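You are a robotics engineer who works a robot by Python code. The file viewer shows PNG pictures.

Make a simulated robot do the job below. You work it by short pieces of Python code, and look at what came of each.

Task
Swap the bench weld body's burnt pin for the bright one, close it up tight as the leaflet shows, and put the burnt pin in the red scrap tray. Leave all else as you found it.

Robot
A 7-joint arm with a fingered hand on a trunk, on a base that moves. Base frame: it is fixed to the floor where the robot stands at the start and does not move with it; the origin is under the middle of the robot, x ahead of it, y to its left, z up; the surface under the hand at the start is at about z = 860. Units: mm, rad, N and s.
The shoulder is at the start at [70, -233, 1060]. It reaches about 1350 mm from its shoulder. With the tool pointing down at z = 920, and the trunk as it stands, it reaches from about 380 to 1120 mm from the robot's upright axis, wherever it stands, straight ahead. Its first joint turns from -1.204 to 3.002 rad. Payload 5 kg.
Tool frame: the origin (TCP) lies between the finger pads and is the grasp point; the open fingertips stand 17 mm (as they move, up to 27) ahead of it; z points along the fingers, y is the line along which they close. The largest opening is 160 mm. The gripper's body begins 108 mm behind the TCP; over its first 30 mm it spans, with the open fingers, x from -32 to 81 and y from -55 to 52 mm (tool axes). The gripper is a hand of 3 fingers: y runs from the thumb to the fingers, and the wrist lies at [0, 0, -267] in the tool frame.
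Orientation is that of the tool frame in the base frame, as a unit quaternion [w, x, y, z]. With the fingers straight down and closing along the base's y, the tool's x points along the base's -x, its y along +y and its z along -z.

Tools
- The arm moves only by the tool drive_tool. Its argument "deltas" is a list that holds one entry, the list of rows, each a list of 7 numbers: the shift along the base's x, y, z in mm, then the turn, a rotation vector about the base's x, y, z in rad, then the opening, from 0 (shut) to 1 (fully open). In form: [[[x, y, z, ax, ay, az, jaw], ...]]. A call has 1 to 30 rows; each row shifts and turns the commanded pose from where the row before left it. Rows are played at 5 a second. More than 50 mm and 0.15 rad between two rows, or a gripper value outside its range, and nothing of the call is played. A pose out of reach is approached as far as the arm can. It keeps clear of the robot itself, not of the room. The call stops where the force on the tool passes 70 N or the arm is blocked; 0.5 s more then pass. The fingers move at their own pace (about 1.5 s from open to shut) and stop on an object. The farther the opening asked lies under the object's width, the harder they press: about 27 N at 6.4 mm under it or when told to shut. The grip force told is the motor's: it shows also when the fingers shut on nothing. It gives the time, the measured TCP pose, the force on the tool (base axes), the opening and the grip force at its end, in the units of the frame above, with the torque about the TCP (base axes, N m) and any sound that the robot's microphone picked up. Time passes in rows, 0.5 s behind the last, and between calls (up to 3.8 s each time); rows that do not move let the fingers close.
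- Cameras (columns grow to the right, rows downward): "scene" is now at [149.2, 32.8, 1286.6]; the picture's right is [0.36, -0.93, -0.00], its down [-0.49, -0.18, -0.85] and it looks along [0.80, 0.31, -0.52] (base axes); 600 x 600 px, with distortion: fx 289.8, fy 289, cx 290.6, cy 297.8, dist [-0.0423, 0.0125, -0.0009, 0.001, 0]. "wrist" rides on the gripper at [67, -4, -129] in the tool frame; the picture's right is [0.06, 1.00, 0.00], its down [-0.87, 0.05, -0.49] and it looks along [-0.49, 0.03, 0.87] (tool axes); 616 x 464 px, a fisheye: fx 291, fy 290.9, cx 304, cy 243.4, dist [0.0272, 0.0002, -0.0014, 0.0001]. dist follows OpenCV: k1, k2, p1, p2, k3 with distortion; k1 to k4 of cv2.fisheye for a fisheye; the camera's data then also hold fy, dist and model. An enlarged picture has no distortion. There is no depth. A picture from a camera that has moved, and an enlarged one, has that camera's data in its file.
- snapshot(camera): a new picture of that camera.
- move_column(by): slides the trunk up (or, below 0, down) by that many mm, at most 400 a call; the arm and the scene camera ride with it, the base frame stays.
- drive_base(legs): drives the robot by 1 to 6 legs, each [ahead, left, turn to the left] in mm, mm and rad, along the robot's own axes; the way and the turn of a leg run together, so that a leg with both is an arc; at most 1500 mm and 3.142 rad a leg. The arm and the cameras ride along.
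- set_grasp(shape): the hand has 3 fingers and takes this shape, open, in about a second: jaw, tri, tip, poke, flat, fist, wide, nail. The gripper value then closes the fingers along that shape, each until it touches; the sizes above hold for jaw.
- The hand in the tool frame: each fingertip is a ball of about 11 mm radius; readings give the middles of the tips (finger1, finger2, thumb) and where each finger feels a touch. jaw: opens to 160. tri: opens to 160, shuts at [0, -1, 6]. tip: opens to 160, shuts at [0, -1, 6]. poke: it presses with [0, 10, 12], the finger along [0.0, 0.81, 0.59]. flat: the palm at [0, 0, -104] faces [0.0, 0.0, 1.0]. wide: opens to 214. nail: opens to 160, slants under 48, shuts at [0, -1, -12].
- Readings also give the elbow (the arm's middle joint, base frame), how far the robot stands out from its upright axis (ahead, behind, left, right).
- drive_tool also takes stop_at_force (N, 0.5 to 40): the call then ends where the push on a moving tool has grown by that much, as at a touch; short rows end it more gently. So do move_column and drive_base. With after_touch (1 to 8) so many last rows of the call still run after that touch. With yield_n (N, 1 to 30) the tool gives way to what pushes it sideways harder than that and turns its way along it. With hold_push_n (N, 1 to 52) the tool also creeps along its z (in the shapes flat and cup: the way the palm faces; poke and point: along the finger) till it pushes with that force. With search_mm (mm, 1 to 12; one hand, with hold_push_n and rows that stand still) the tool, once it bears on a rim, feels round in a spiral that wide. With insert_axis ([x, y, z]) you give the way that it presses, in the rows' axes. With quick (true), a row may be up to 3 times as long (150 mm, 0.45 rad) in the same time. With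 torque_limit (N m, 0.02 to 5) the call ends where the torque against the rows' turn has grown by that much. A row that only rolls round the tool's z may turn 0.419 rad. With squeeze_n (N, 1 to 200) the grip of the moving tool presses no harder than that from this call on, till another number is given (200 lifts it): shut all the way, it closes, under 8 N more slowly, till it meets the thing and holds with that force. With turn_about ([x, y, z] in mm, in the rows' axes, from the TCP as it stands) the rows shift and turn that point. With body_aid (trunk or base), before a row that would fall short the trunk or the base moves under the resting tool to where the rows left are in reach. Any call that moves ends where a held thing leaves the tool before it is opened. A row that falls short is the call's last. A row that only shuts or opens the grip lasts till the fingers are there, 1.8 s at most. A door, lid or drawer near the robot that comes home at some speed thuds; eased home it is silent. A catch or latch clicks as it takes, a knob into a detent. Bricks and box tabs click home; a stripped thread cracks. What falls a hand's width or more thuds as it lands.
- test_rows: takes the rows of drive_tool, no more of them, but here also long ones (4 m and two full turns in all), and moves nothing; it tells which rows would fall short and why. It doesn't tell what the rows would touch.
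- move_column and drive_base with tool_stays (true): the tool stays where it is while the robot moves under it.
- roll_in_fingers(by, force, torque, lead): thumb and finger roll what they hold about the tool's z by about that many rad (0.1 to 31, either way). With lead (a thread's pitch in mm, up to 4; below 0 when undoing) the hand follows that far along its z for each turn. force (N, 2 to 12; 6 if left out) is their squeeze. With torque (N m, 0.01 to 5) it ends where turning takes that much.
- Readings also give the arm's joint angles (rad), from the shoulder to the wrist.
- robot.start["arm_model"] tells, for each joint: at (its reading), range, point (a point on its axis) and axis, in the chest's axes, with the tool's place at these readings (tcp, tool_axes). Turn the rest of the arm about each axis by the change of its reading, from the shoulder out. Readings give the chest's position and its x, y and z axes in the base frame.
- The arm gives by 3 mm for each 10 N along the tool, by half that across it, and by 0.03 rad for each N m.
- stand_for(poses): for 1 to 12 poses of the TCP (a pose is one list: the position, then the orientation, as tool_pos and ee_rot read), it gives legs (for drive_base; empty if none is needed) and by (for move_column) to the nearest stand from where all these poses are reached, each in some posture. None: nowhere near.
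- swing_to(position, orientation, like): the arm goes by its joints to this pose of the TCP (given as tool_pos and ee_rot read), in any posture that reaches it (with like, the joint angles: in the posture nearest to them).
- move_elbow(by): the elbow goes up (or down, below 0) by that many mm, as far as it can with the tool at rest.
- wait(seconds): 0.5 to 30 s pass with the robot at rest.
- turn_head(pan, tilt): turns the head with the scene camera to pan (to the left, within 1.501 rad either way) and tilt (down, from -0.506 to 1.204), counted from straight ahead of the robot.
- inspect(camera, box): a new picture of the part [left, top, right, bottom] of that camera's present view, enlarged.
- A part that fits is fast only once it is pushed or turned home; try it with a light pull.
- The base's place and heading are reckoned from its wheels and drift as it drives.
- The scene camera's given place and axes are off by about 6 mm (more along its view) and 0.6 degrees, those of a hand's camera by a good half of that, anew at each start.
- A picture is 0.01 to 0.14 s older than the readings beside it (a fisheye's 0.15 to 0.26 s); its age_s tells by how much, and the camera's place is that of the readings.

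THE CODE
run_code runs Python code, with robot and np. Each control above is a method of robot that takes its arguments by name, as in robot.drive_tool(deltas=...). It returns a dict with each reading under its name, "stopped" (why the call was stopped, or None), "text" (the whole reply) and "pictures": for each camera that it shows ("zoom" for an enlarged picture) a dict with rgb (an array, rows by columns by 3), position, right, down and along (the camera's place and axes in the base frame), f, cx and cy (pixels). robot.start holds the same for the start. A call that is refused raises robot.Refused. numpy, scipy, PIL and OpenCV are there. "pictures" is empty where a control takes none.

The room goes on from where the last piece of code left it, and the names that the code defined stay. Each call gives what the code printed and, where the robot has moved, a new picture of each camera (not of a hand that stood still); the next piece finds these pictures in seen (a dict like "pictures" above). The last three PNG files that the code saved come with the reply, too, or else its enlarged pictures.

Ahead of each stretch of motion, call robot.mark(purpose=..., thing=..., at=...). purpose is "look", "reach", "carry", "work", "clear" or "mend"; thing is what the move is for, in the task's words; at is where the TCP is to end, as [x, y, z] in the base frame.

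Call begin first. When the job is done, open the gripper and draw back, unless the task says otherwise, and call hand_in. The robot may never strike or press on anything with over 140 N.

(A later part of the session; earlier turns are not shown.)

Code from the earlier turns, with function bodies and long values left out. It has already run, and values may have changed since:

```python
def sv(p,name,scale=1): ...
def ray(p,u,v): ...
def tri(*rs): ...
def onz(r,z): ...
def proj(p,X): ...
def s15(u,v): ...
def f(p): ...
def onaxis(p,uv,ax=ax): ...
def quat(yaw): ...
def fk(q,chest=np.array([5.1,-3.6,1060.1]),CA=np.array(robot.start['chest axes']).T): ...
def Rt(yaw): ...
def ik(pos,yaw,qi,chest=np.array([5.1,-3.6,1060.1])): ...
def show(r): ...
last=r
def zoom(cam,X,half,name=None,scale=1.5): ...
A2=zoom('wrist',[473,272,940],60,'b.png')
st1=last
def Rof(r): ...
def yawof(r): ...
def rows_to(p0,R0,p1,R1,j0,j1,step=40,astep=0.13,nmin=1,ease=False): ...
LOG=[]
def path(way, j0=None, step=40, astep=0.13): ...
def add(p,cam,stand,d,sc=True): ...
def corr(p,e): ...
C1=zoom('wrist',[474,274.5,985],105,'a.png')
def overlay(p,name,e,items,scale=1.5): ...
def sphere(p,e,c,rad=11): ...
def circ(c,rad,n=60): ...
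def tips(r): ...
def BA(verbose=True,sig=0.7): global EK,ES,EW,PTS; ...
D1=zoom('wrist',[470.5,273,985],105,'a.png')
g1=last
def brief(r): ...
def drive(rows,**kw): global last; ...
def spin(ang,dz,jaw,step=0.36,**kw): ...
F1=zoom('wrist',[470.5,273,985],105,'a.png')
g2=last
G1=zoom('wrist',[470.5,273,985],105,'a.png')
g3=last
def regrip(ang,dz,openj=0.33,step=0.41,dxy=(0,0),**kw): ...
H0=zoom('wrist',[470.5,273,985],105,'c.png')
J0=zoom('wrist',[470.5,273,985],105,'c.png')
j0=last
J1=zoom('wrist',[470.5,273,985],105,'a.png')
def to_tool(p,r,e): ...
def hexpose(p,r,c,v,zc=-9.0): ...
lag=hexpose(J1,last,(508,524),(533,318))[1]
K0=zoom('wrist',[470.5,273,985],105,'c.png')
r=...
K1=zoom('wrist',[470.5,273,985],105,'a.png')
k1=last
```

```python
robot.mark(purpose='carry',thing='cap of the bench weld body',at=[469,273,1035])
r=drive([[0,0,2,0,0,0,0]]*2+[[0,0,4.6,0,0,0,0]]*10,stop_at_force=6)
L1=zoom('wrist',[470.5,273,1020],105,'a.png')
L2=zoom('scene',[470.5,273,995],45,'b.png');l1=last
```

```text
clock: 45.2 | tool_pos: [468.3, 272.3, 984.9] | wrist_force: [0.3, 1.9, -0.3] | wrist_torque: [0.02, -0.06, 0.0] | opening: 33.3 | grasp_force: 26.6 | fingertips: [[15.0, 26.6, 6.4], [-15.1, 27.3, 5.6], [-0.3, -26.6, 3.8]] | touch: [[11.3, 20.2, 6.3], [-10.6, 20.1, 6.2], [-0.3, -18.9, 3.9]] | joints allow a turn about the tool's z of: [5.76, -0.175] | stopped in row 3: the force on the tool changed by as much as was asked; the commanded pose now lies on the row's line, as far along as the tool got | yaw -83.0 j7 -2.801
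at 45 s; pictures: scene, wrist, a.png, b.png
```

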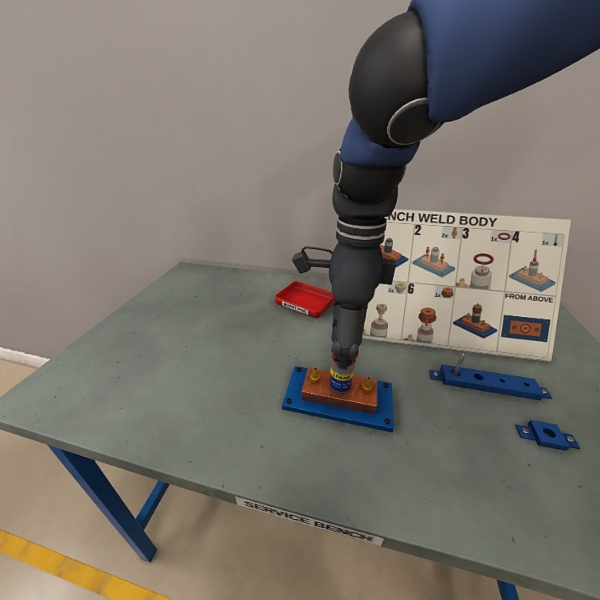

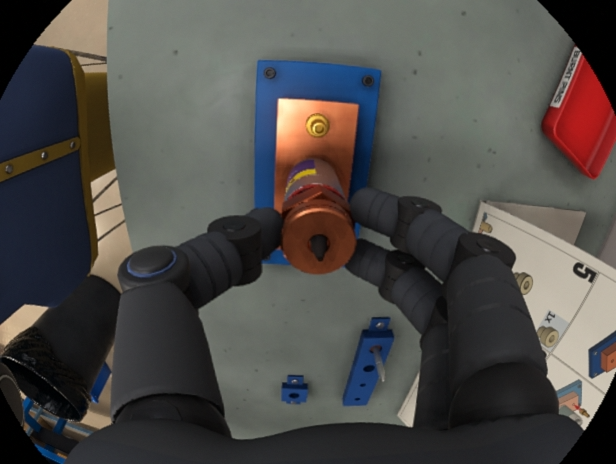

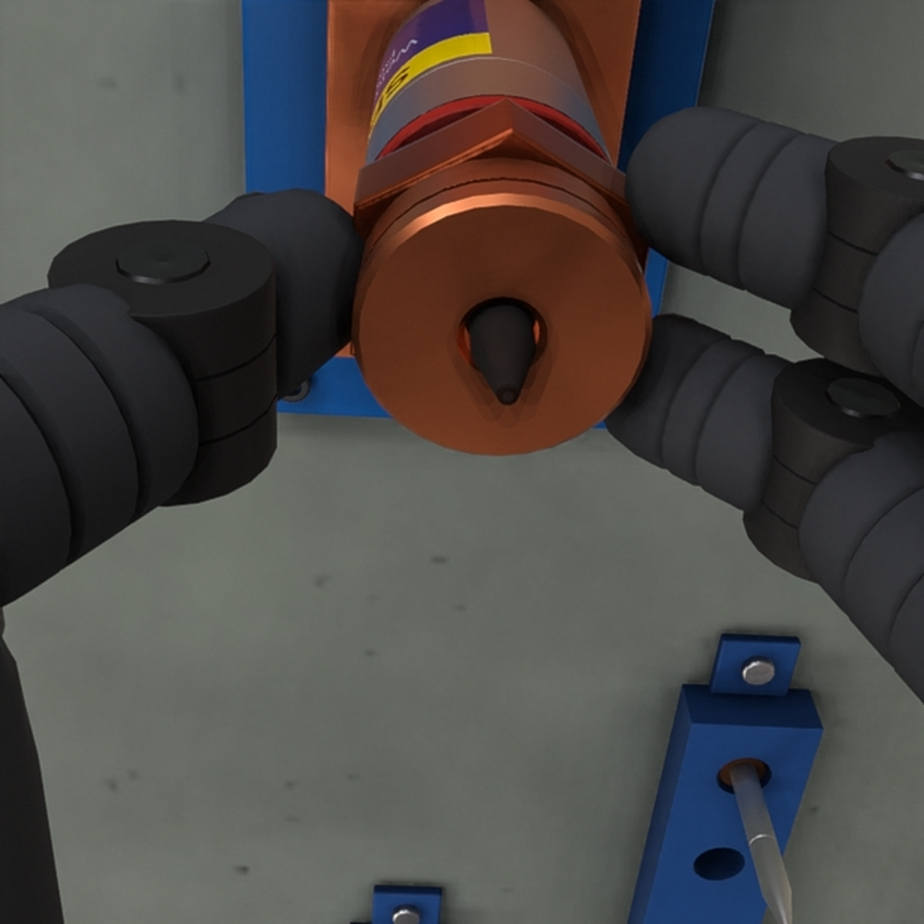

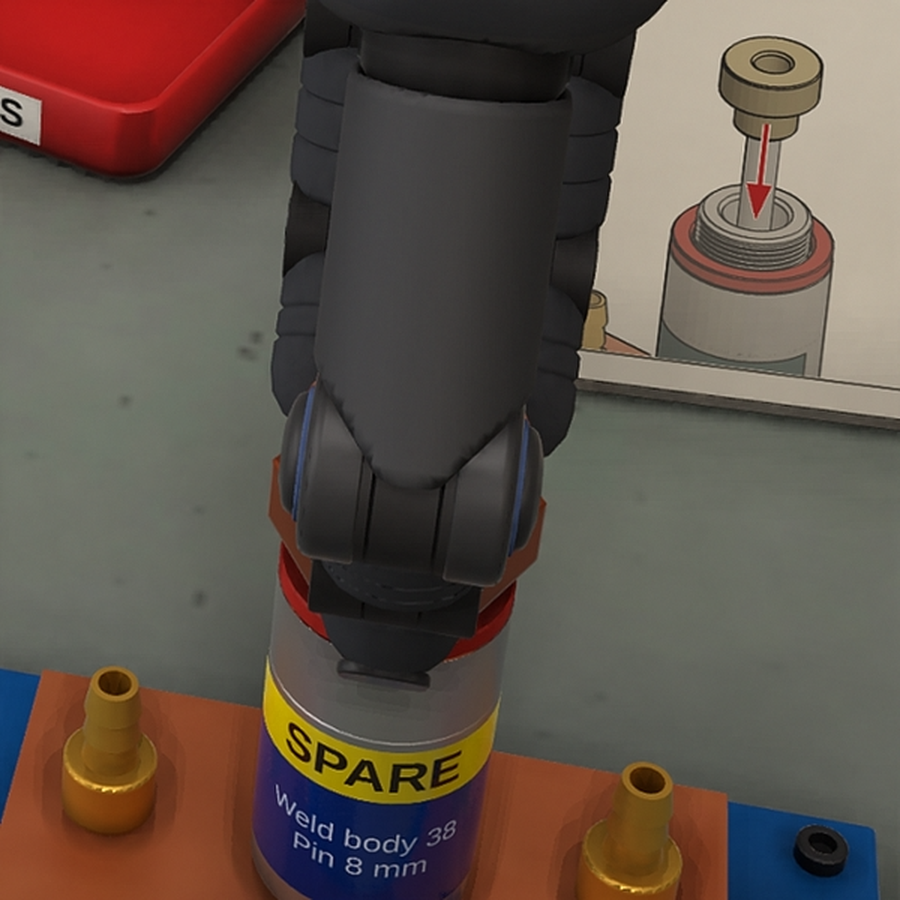

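```python
robot.mark(purpose='work',thing='cap of the bench weld body',at=[469,273,987])
r=regrip(-np.radians(300),0.0,dxy=(0,0.2))
M0=zoom('wrist',[470.5,273,990],105,'c.png');m0=last
if abs(r['opening']-33)<1.6 and np.linalg.norm(r['wrist_force'])<10:
    r=spin(np.radians(300),4.2,0,step=0.4,torque_limit=1.0)
M1=zoom('wrist',[470.5,273,990],105,'a.png')
M2=zoom('scene',[470.5,273,985],45,'b.png');m1=last
```

```text
clock: 51.2 | tool_pos: [469.4, 272.9, 985.1] | wrist_force: [-1.0, -1.3, 0.9] | mean force: [-0.15, 0.0, 0.0] | wrist_torque: [0.02, 0.03, -0.01] | opening: 34.0 | grasp_force: 19.1 | fingertips: [[15.1, 25.9, 6.2], [-14.9, 25.7, 6.4], [0.1, -28.0, 3.1]] | touch: [[10.7, 18.4, 6.0], [-10.7, 18.4, 6.6], [-0.4, -18.9, 3.4]] | joints allow a turn about the tool's z of: [0.524, -5.411] | yaw -23.1 j7 2.358
clock: 54.6 | tool_pos: [468.4, 272.0, 990.3] | wrist_force: [0.6, 0.8, -2.0] | wrist_torque: [0.03, 0.03, 0.03] | opening: 33.3 | grasp_force: 18.3 | fingertips: [[15.1, 25.9, 6.2], [-14.9, 25.7, 6.4], [0.1, -28.0, 3.1]] | touch: [[10.9, 19.3, 5.8], [-11.2, 19.2, 5.9], [0.2, -18.5, 4.6]] | joints allow a turn about the tool's z of: [5.934, -0.175] | yaw -82.8 j7 -2.81
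at 55 s; pictures: scene, wrist, c.png, a.png, b.png
```

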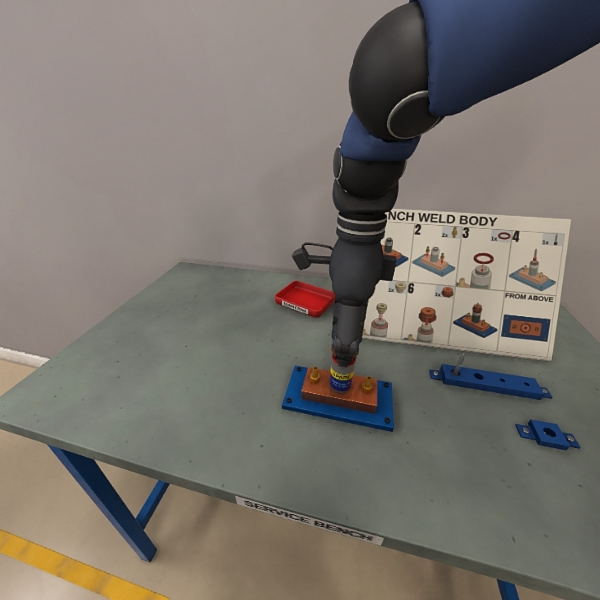

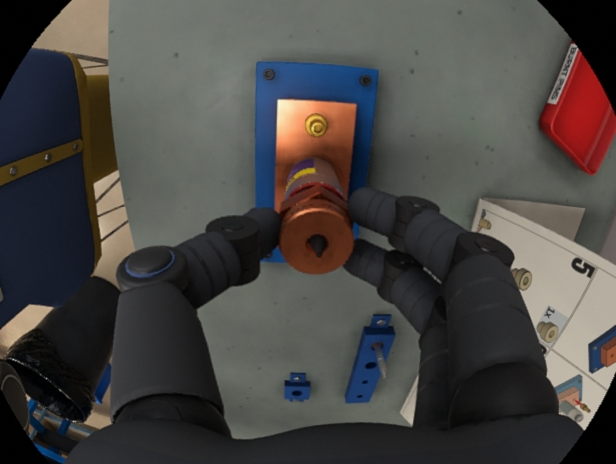

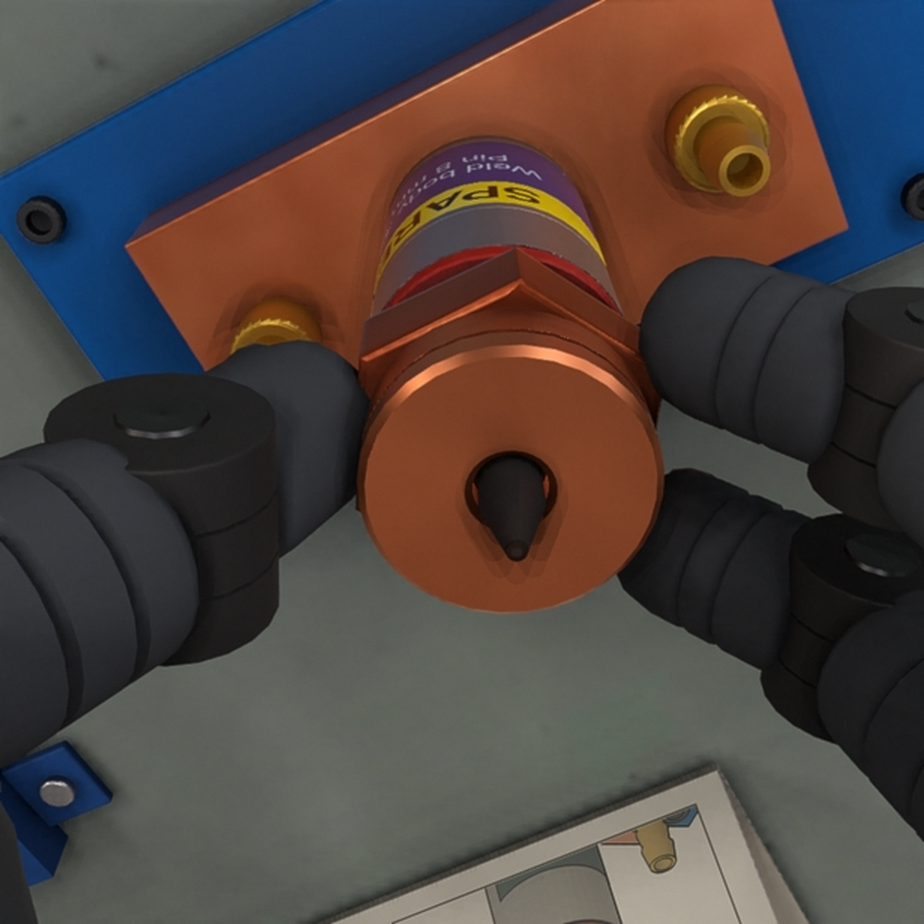

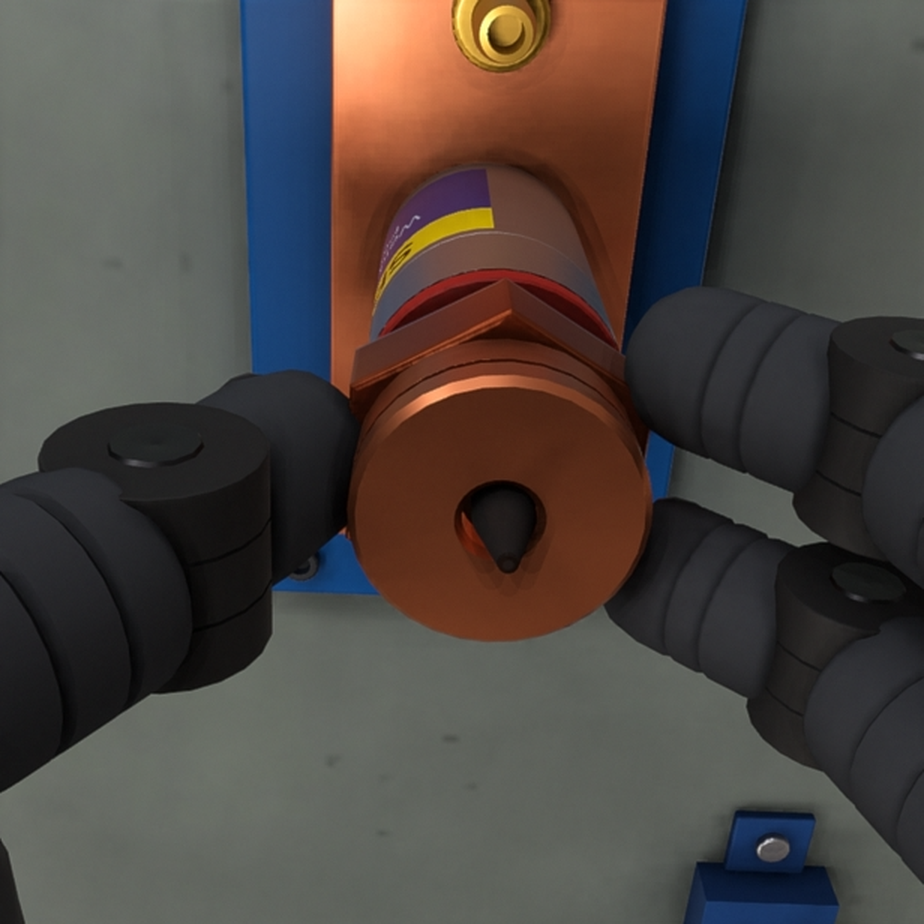

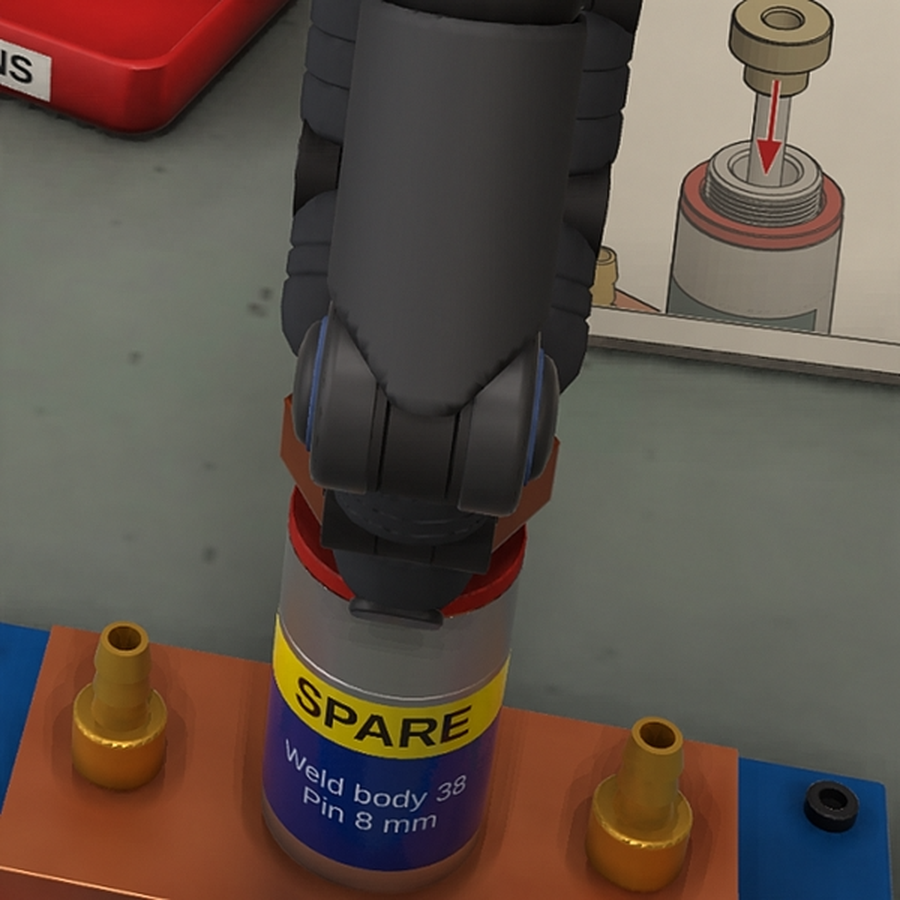

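```python
robot.mark(purpose='carry',thing='cap of the bench weld body',at=[469,272.5,1040])
r=drive([[0,0,5,0,0,0,0]]*10,stop_at_force=6)
N1=zoom('wrist',[470.5,273,1020],105,'a.png')
N2=zoom('scene',[470.5,273,995],45,'b.png');n1=last
N3=zoom('wrist',[540,0,875],60,'c.png')
```

```text
clock: 57.3 | tool_pos: [469.9, 273.4, 1039.6] | wrist_force: [-0.6, 0.9, -2.5] | wrist_torque: [0.03, 0.0, -0.02] | opening: 33.3 | grasp_force: 26.8 | fingertips: [[15.1, 25.9, 6.2], [-14.9, 25.7, 6.4], [0.1, -28.0, 3.1]] | touch: [[11.1, 19.2, 6.1], [-10.9, 19.2, 6.1], [-0.2, -18.8, 4.6]] | joints allow a turn about the tool's z of: [5.934, -0.175] | yaw -83.1 j7 -2.843
at 57 s; pictures: scene, wrist, a.png, b.png, c.png
```

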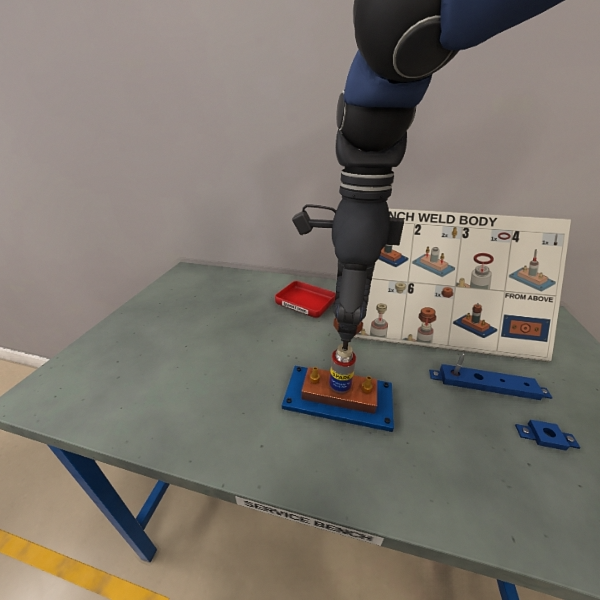

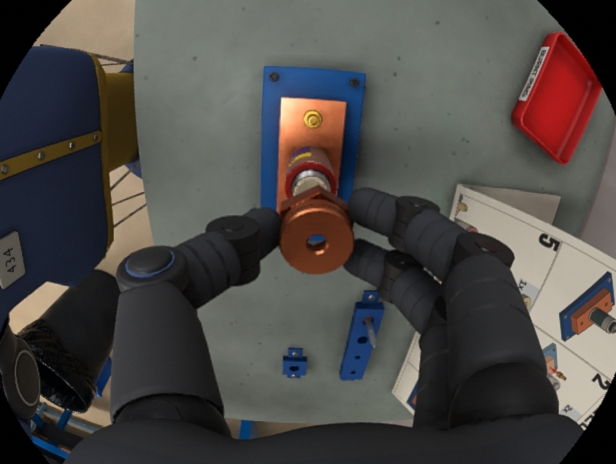

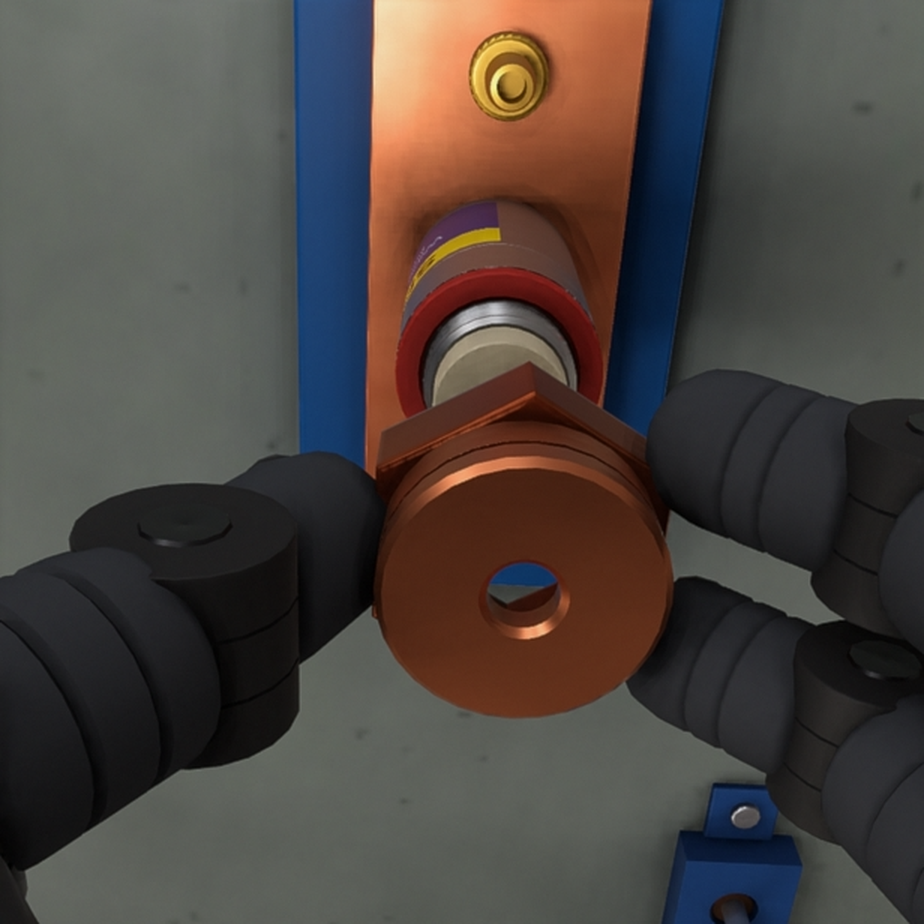

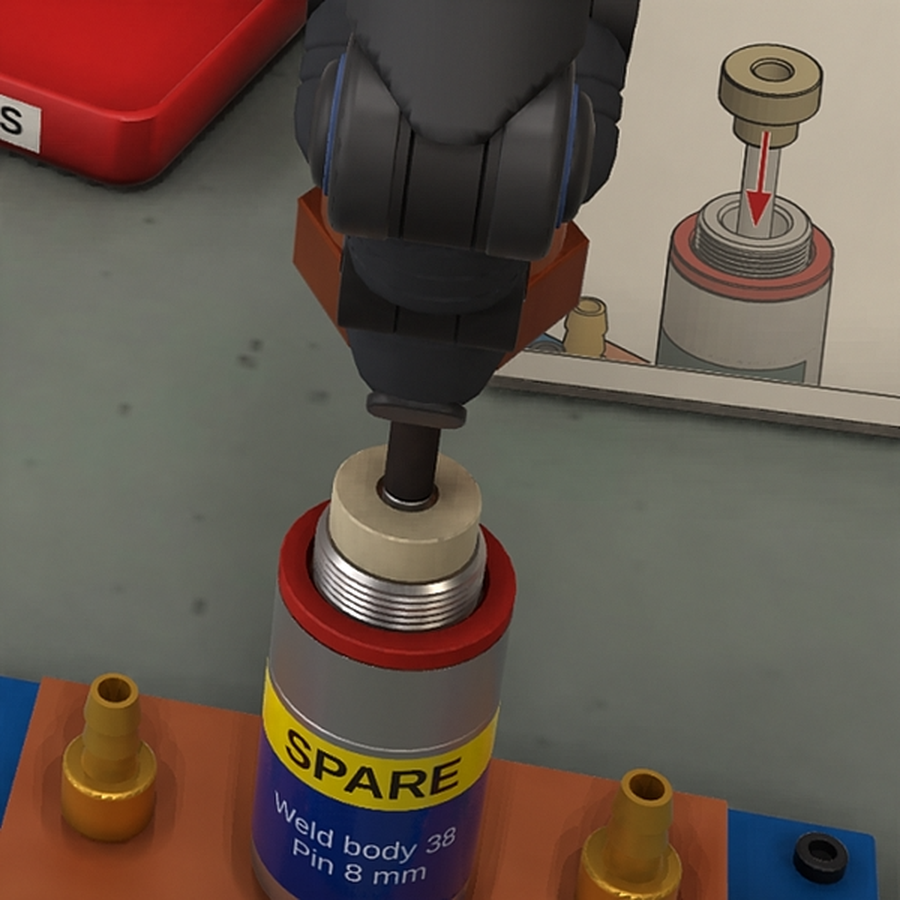

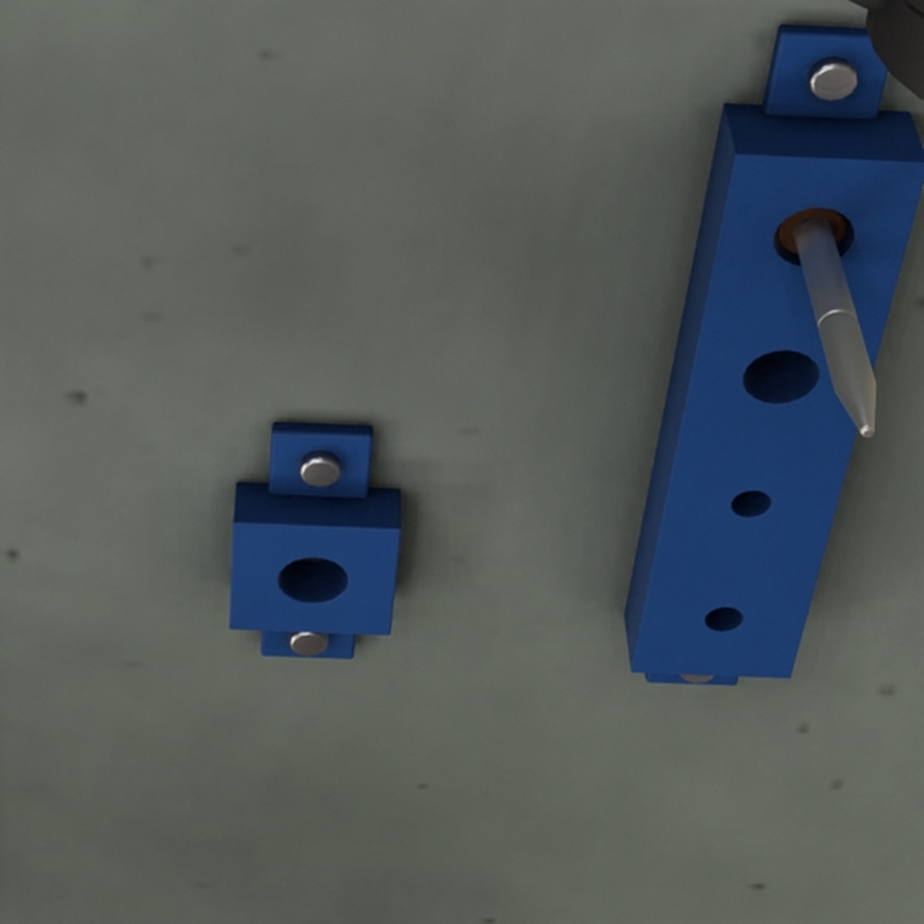

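```python
add(D1,'w',1,dict(tip=(512,562),cap=(507,470),nL=(667,33),cBL=(838,14)))
add(F1,'w',1,dict(tip=(536,601),nR=(685,76),cFR=(851,62)))
add(H0,'w',1,dict(tip=(505,586),nL=(739,193),cFR=(109,268),cBL=(843,253),bFR=(24,244),rv1=(39,818)))
add(K0,'w',1,dict(tip=(492,570),nL=(711,171),cFR=(105,287),cBL=(826,219),bFR=(22,269),bBL=(906,185),rv1=(77,829)))
add(G1,'w',1,dict(tip=(511,584),nL=(504,14),bFR=(297,564),rv1=(787,850),cFR=(328,533)))
add(M0,'w',1,dict(tip=(516,551),nL=(744,171),cFR=(125,245),cBL=(848,227),bFR=(41,221),rv1=(56,792)))
add(N1,'w',1,dict(nL=(511,85),rv1=(746,816)))
add(N3,'w',1,dict(br=(866,432),h1=(814,236),h2=(781,376),h3=(751,503),h4=(724,619),rv1=(834,79),blk=(313,580),rv3=(321,469),rv4=(309,642)))
add(N2,'s',1,dict(nL=(114,691),nR=(646,787),bBR=(821,854),cBR=(727,801),cBL=(41,677)))
s=BA()
AXB=(PTS['cap'][:2]+PTS['tip'][:2])/2;print(AXB,(PTS['nL']+PTS['nR'])/2)
def keyof(p,cam): return (cam,)+tuple(np.round(p['position'],0))+tuple(np.round(p['right'],2))
q=corr(N2,ES+EK[keyof(N2,'s')])
zt=onaxis(q,s15(407,493),AXB);print('sleeve top',zt);zt=zt[0][2]
print('dia',np.linalg.norm(onz(ray(q,*s15(332,487)),zt)-onz(ray(q,*s15(482,502)),zt)))
Wd=np.r_[AXB,0]
im_items=[(circ([*AXB,zt],11.5),'lime'),(circ([*AXB,zt-9],11.5),'cyan'),(circ([*AXB,zt-9],13.3),'blue'),(circ([*AXB,zt-18],19),'yellow')]
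overlay(N2,'a.png',ES+EK[keyof(N2,'s')],im_items)
# cap in the tool frame
T=to_tool(N1,n1,EW)
for zc in(-10,-9,-8,-7,-6):
    print(zc,onz(ray(T,*s15(525,600)),zc),np.linalg.norm(onz(ray(T,*s15(382,593)),zc)-onz(ray(T,*s15(668,600)),zc)))
T=to_tool(D1,g1,EW)
for zc in(-10,-9,-8):
    print(zc,onz(ray(T,*s15(507,470)),zc),np.linalg.norm(onz(ray(T,*s15(358,465)),zc)-onz(ray(T,*s15(656,472)),zc)))
```

```text
ew [-5.79 -1.4  -0.58] [2.09 0.15 1.24] sd [0.38 0.55 1.06] es [  0.64  -2.73 -17.49] [-12.28   2.49  -2.48] drift [ 0.39 -1.2   1.61] rms 0.6085909952851762 tipres [ 0.08  0.15 -0.2   0.25 -0.74  0.31]
bBL [497.83 360.17 875.36] [0.49 0.52 1.31]
bBR [518.01 194.26 874.84] [0.53 0.44 1.27]
bFR [441.1  185.34 875.31] [0.49 0.47 1.24]
blk [509.99 -63.45 871.6 ] [1.   0.84 1.36]
br [593.98  70.07 925.11] [0.7  0.65 1.25]
cBL [491.05 339.05 893.36] [0.43 0.43 1.27]
cBR [506.47 213.05 893.45] [0.46 0.4  1.22]
cFL [432.07 331.76 894.18] [0.94 0.68 1.62]
cFR [447.79 206.28 893.28] [0.44 0.42 1.21]
cap [469.3  272.81 988.2 ] [0.36 0.35 1.13]
h1 [594.01  69.99 875.13] [0.73 0.67 1.31]
h2 [599.1   28.63 875.35] [0.82 0.74 1.33]
h3 [604.08 -12.83 875.4 ] [0.91 0.81 1.36]
h4 [609.19 -54.45 875.36] [1.01 0.88 1.39]
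nL [463.6  318.   924.25] [0.39 0.39 1.2 ]
nR [475.02 227.22 923.83] [0.4  0.38 1.17]
rv1 [590.16 104.   865.57] [0.66 0.61 1.28]
rv2 [613.29 -88.25 866.42] [1.11 0.95 1.53]
rv3 [506.25 -31.6  865.72] [0.93 0.79 1.35]
rv4 [513.9  -95.37 865.73] [1.08 0.9  1.39]
tip [ 469.18  272.81 1007.24] [0.35 0.34 1.11]
[469.24 272.81] [469.31 272.61 924.04]
sleeve top (array([469.24, 272.79, 980.23]), [0.03, 0.03])
dia 24.034420324664655
-10 [ -0.37   1.96 -10.  ] 34.33920039105875
-9 [-0.93  2.05 -9.  ] 34.62601215484791
-8 [-1.49  2.14 -8.  ] 34.912823918637066
-7 [-2.06  2.23 -7.  ] 35.19963568242621
-6 [-2.62  2.32 -6.  ] 35.48644744621538
-10 [  1.1   -0.53 -10.  ] 34.697810206861384
-9 [ 0.53 -0.45 -9.  ] 34.9900693556964
-8 [-0.04 -0.36 -8.  ] 35.28232850453142
at 57 s; pictures: a.png
```

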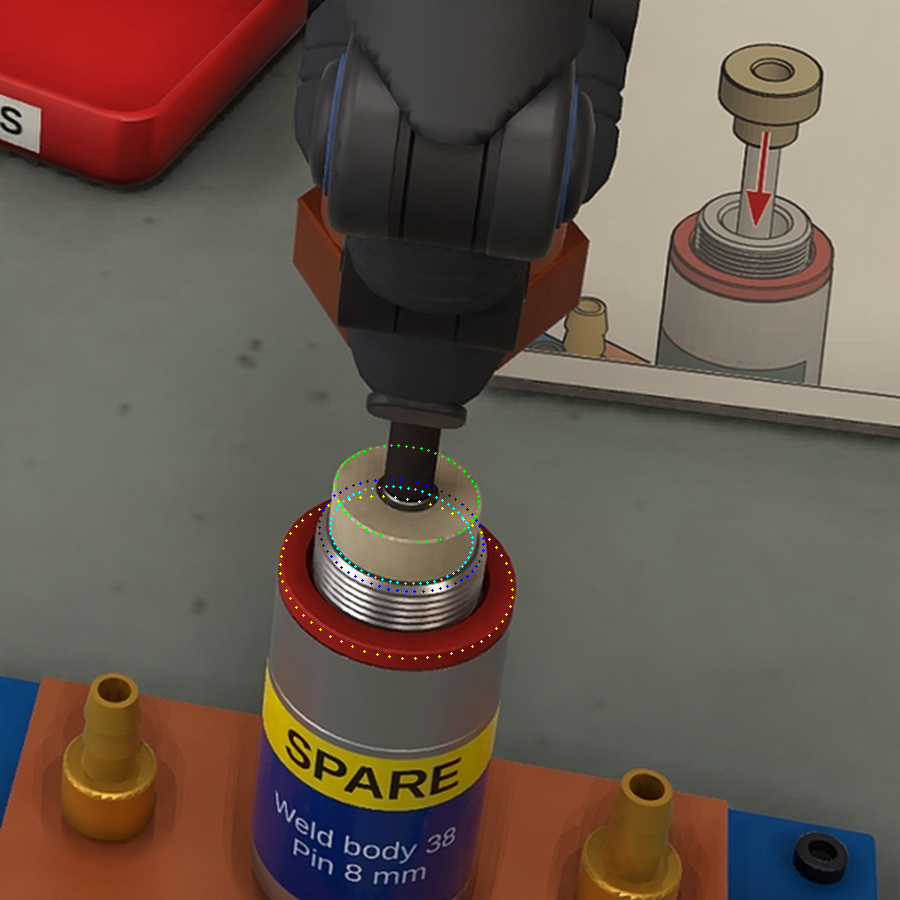

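```python
cs=[]
for p,r_ in[(robot.start['pictures']['wrist'],robot.start),(A2,st1),(C1,LOG[1]),(D1,g1),(F1,g2),(G1,g3),(K1,k1),(M1,m1),(N1,n1)]:
    T=to_tool(p,r_,np.zeros(6));cs.append(np.r_[T['position'],T['right'],T['down'],T['along']]);print(T['position'],T['right']*100)
cm=np.median(cs,axis=0);U,_,Vt=np.linalg.svd(cm[3:].reshape(3,3));CM=U@Vt;CP=cm[:3]
def intool(p):
    o=dict(p);o['position']=CP;o['right'],o['down'],o['along']=CM;return corr(o,EW)
T=intool(N1)
for zc in(-9,-8,-7): print(zc,onz(ray(T,*s15(525,600)),zc))
def curve(pts,yaws,jaws,step=42,astep=0.14,R0=None):
    # smooth path from the present pose through pts (the last is met exactly)
    from scipy.interpolate import PchipInterpolator
    P=np.array([last['tool_pos']]+list(pts),float);Y=np.array(yaws,float);J=np.array(jaws,float)
    seg=np.maximum(np.linalg.norm(np.diff(P,axis=0),axis=1)/step,np.abs(np.diff(Y))/astep);t=np.r_[0,np.cumsum(np.maximum(seg,1))]
    F=PchipInterpolator(t,np.c_[P,Y,J]);n=int(np.ceil(t[-1]))
    while True:
        Q=F(np.linspace(0,t[-1],n+1));d=np.diff(Q,axis=0)
        if np.linalg.norm(d[:,:3],axis=1).max()<49 and np.abs(d[:,3]).max()<0.148:break
        n+=1
    return [[*d[i,:3],0,0,d[i,3],float(np.clip(Q[i+1,4],0,1))] for i in range(n)]
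D=np.radians
robot.mark(purpose='carry',thing='cap of the bench weld body',at=[510,-63.5,887])
rows=curve([[480,190,1035],[505,-30,950],[510,-63.5,910]],[D(277),D(255),D(197),D(187)],[0,0,0,0])
print(len(rows),robot.test_rows(deltas=[rows])['text'])
r=drive(rows)
O1=zoom('wrist',[510,-63.5,890],105,'a.png')
O2=zoom('scene',[510,-63.5,890],50,'b.png');o1=last
```

```text
[  66.06   -3.99 -128.29] [ 6.23 99.81  0.3 ]
[  66.73   -5.61 -128.48] [ 6.2  99.81  0.14]
[  66.53   -4.42 -128.9 ] [ 5.99 99.82  0.15]
[  67.57   -4.64 -128.9 ] [ 6.09 99.82 -0.03]
[  65.62   -4.1  -129.39] [ 6.17 99.81  0.03]
[  65.49   -4.07 -130.26] [ 6.03 99.82 -0.02]
[  67.08   -4.95 -128.73] [ 6.16 99.8   0.16]
[  66.68   -3.32 -128.69] [ 6.07 99.81  0.02]
[  65.6    -2.74 -129.9 ] [ 6.25 99.8   0.09]
-9 [ 0.31  0.56 -9.  ]
-8 [-0.25  0.65 -8.  ]
-7 [-0.82  0.73 -7.  ]
12 every row is in reach
fingertips at the last pose, as now bent (base frame): [[527.0, -88.0, 904.0], [497.0, -92.0, 904.0], [506.0, -36.0, 906.0]]
clock: 60.3 | tool_pos: [509.1, -63.4, 909.2] | wrist_force: [0.6, -0.3, -1.9] | wrist_torque: [-0.02, -0.01, -0.03] | opening: 33.5 | grasp_force: 27.0 | fingertips: [[15.1, 25.9, 6.2], [-14.9, 25.7, 6.4], [0.1, -28.0, 3.1]] | touch: [[11.0, 18.7, 6.0], [-10.7, 19.5, 6.0], [0.3, -18.4, 4.5]] | joints allow a turn about the tool's z of: [4.887, -1.047] | yaw -172.9 j7 -1.864
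at 60 s; pictures: scene, wrist, a.png, b.png
```

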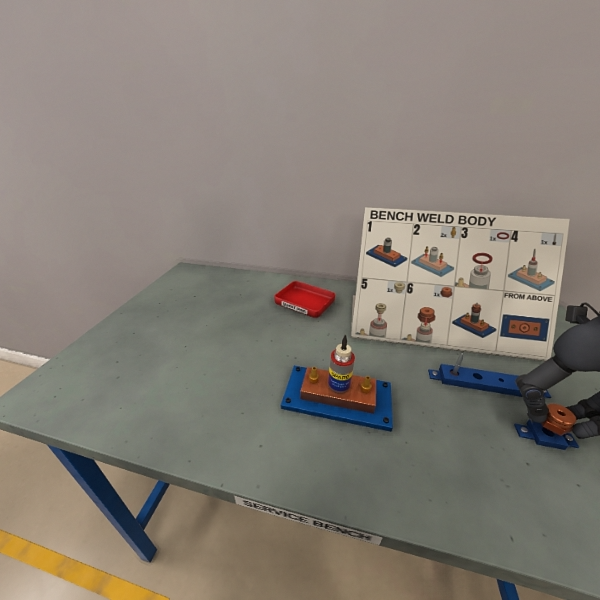

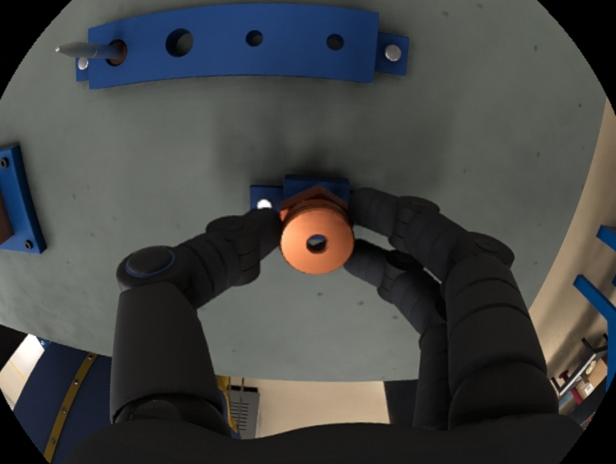

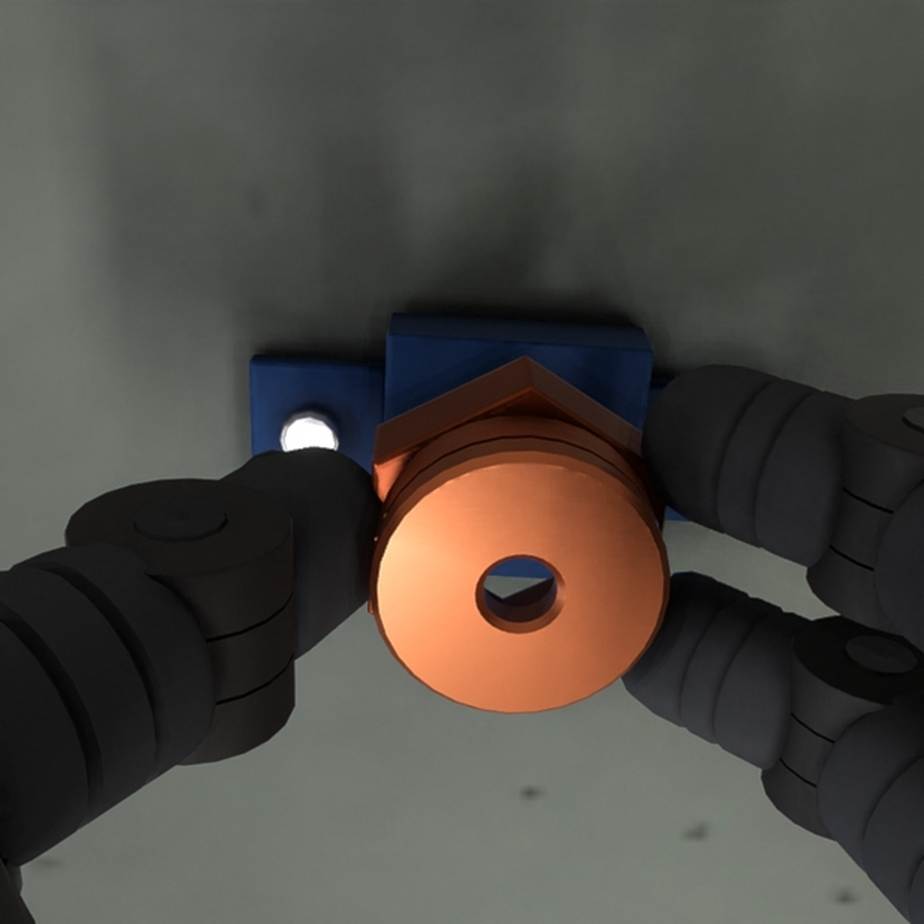

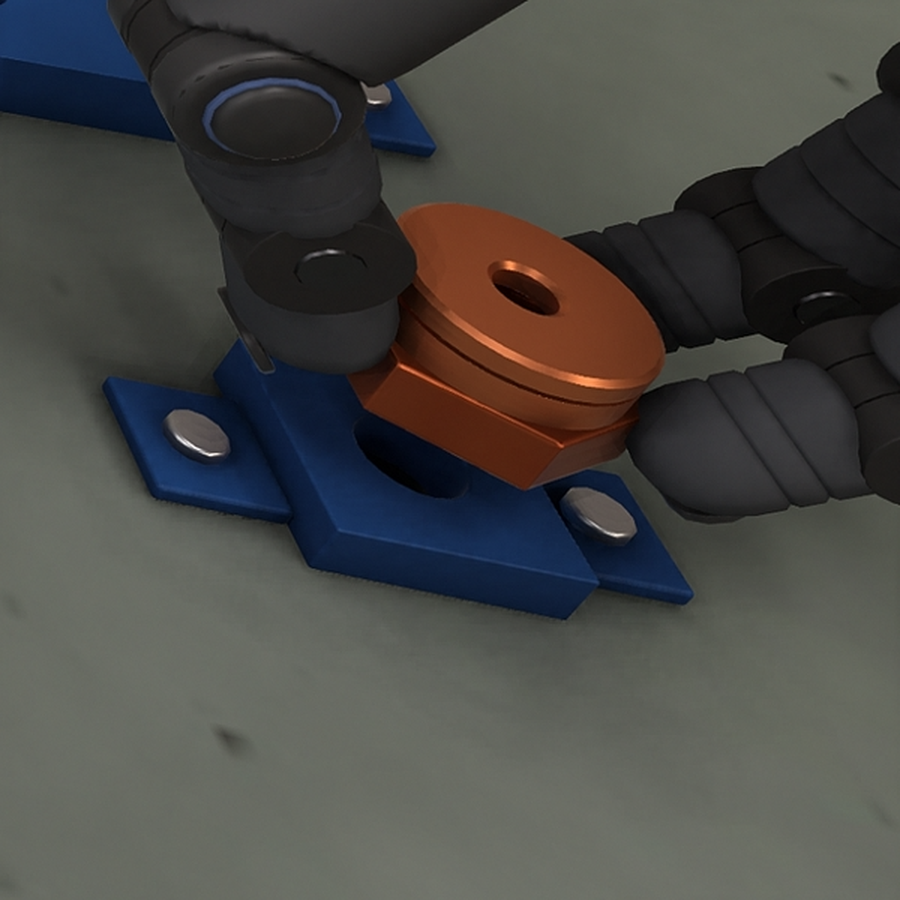

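```python
T=intool(O1)
a=onz(ray(T,*s15(387,335)),37.8);b=onz(ray(T,*s15(652,351)),37.8);c=onz(ray(T,*s15(517,577)),37.8);print(a,b,c)
ctr=np.array([((a[0]+b[0])/2+c[0])/2,(a[1]+b[1])/2,0]);print(ctr)
O3=zoom('wrist',[597,50,885],85,'c.png')
d=Rof(last)@(ctr-[-0.2,0.6,0]);print(d)
robot.mark(purpose='carry',thing='cap of the bench weld body',at=[510,-63.5,887])
r=drive([[d[0]/3,d[1]/3,-5,0,0,0,0]]*3+[[0,0,-2,0,0,0,0]]*7,stop_at_force=3)
P1=zoom('wrist',[510,-63.5,890],105,'a.png')
P2=zoom('scene',[510,-63.5,885],50,'b.png');p1=last
```

```text
[ 16.97 -18.77  37.8 ] [16.93 20.75 37.8 ] [-22.58   3.8   37.8 ]
[-2.82  0.99  0.  ]
[-2.55 -0.71  0.  ]
clock: 62.4 | tool_pos: [508.2, -64.7, 887.4] | wrist_force: [0.0, 0.7, -1.2] | wrist_torque: [-0.01, 0.0, -0.02] | opening: 33.5 | grasp_force: 27.3 | fingertips: [[15.1, 25.9, 6.2], [-14.9, 25.7, 6.4], [0.1, -28.0, 3.1]] | touch: [[11.2, 18.6, 5.7], [-10.9, 19.1, 6.9], [-0.4, -18.7, 3.5]] | joints allow a turn about the tool's z of: [4.712, -1.047] | stopped in row 8: the force on the tool changed by as much as was asked; the commanded pose now lies on the row's line, as far along as the tool got | yaw -172.9 j7 -1.852
at 62 s; pictures: scene, wrist, c.png, a.png, b.png
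```

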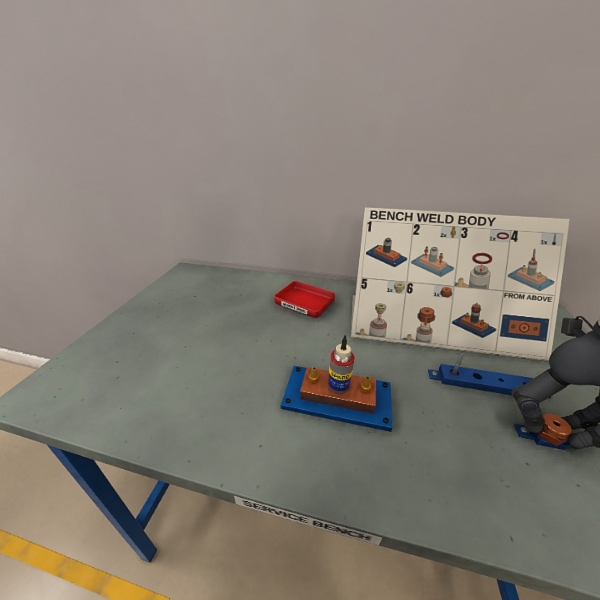

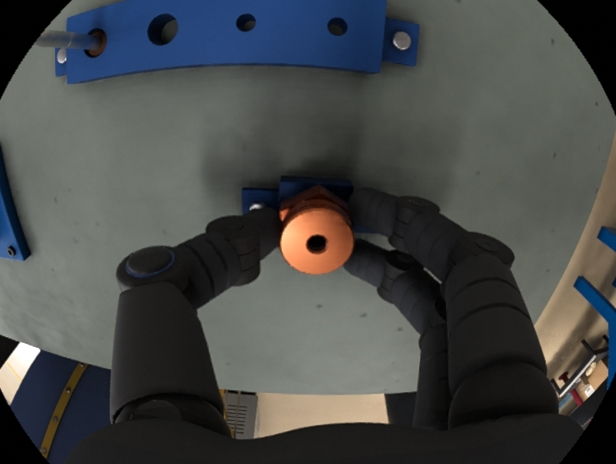

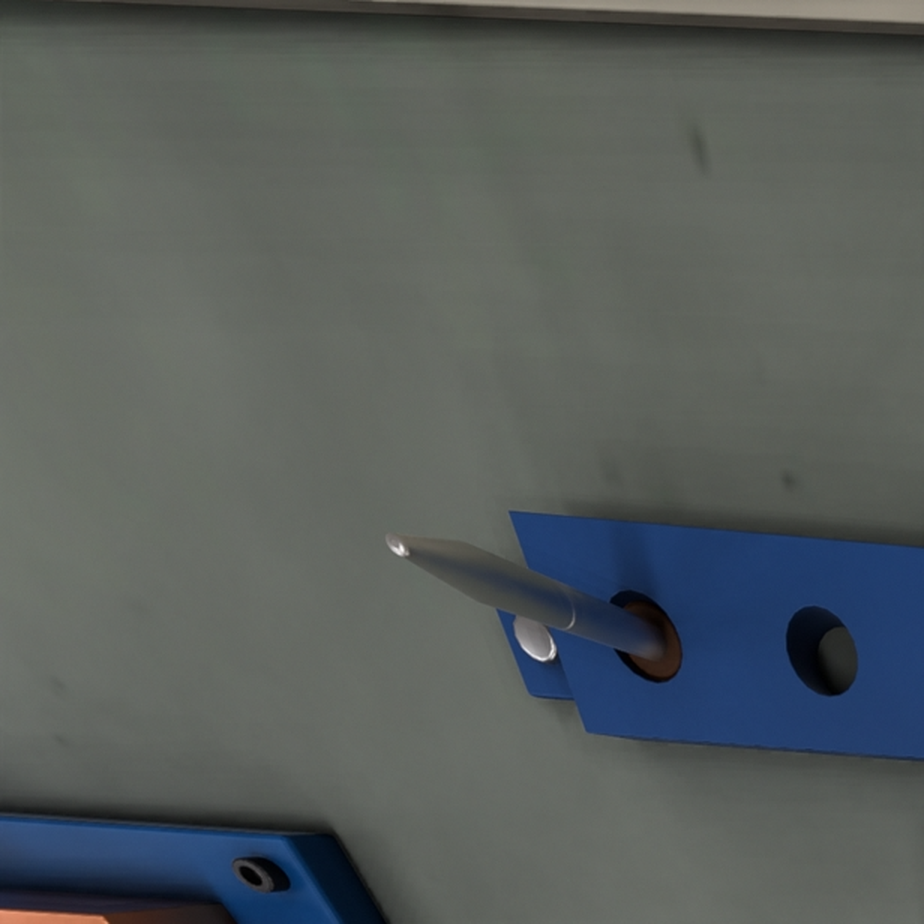

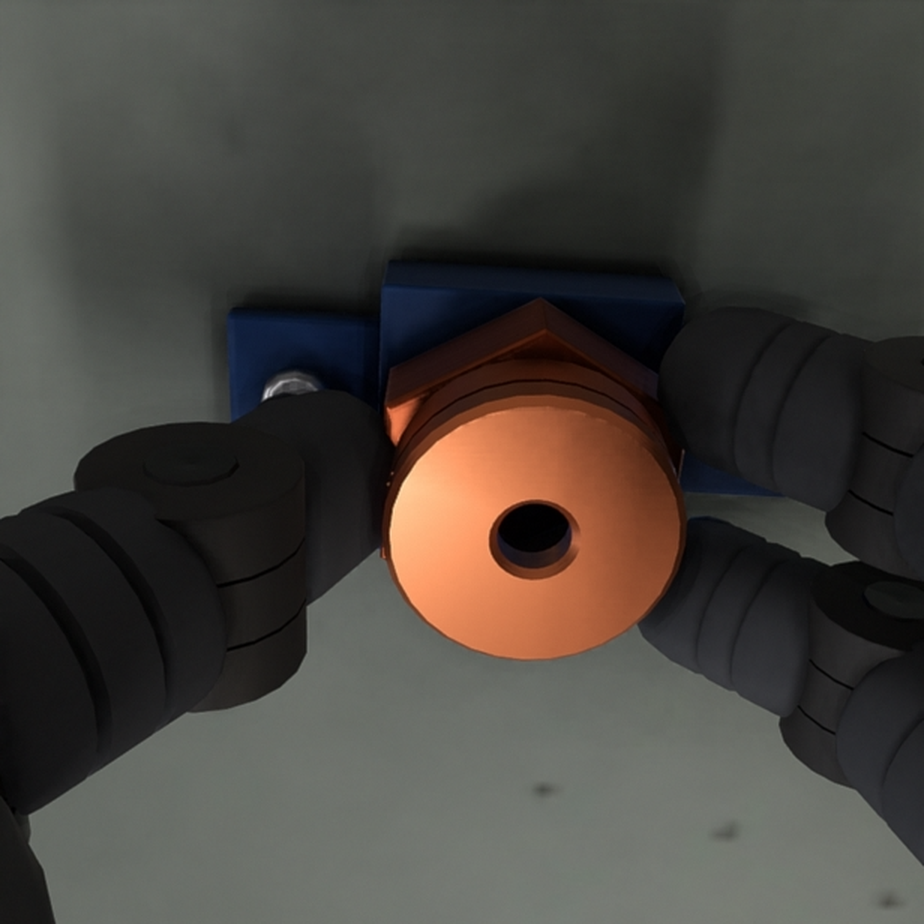

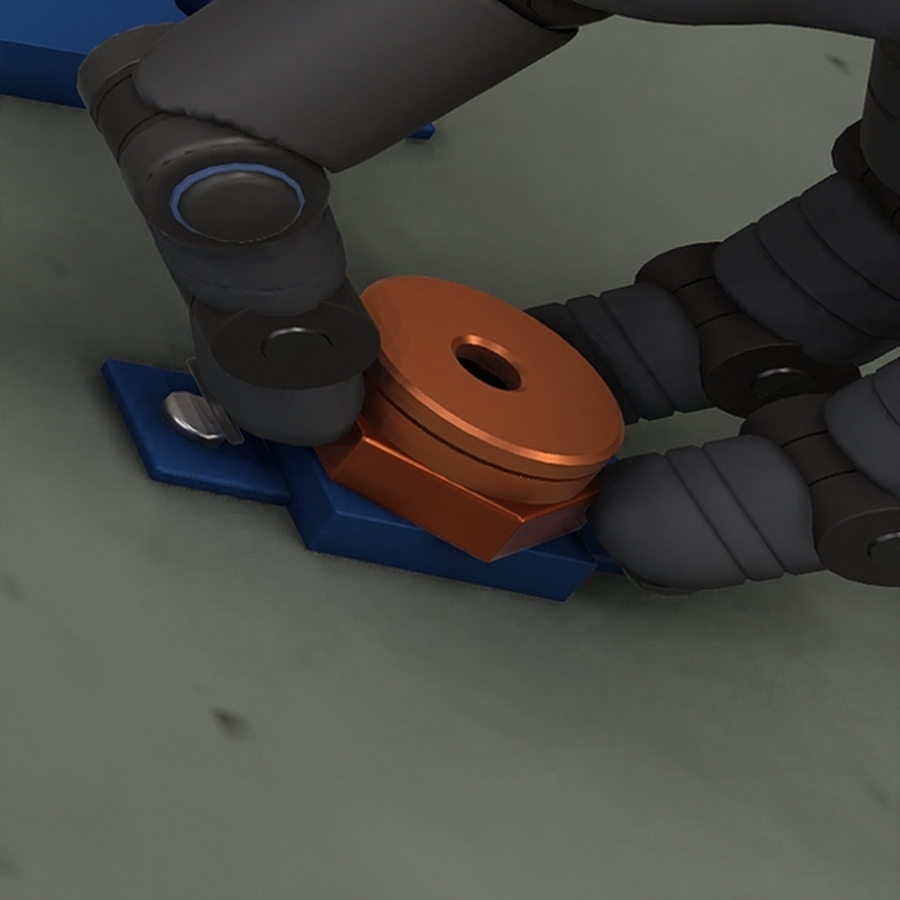

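```python
T=intool(P1)
for z in(14,15,16,17,18):
    a=onz(ray(T,*s15(381,288)),z);b=onz(ray(T,*s15(684,304)),z);print(z,a,b,np.linalg.norm(a-b),'vertex',onz(ray(T,*s15(541,298)),z))
q=corr(P2,ES)
for z in(871.6,):
    print([onz(ray(q,*s15(*uv)),z) for uv in[(337,516),(597,565),(488,561),(331,481)]])
q=corr(O2,ES);print([onz(ray(q,*s15(*uv)),871.6) for uv in[(338,531),(599,582),(240,340)]])
```

```text
14 [ 22.59 -19.89  14.  ] [22.84 18.51 14.  ] 38.402720609392034 vertex [22.52  0.34 14.  ]
15 [ 22.28 -19.96  15.  ] [22.53 18.71 15.  ] 38.67178273089194 vertex [22.21  0.41 15.  ]
16 [ 21.96 -20.03  16.  ] [22.21 18.91 16.  ] 38.94084485239183 vertex [21.89  0.48 16.  ]
17 [ 21.65 -20.1   17.  ] [21.9  19.11 17.  ] 39.20990697389172 vertex [21.57  0.55 17.  ]
18 [ 21.33 -20.17  18.  ] [21.58 19.31 18.  ] 39.478969095391626 vertex [21.26  0.63 18.  ]
[array([487.25, -46.36, 871.6 ]), array([492.71, -85.7 , 871.6 ]), array([486.82, -68.21, 871.6 ]), array([494.72, -47.59, 871.6 ])]
[array([487.81, -46.51, 871.6 ]), array([492.89, -85.89, 871.6 ]), array([526.63, -42.08, 871.6 ])]
at 62 s; pictures: none, as the robot has not moved
```

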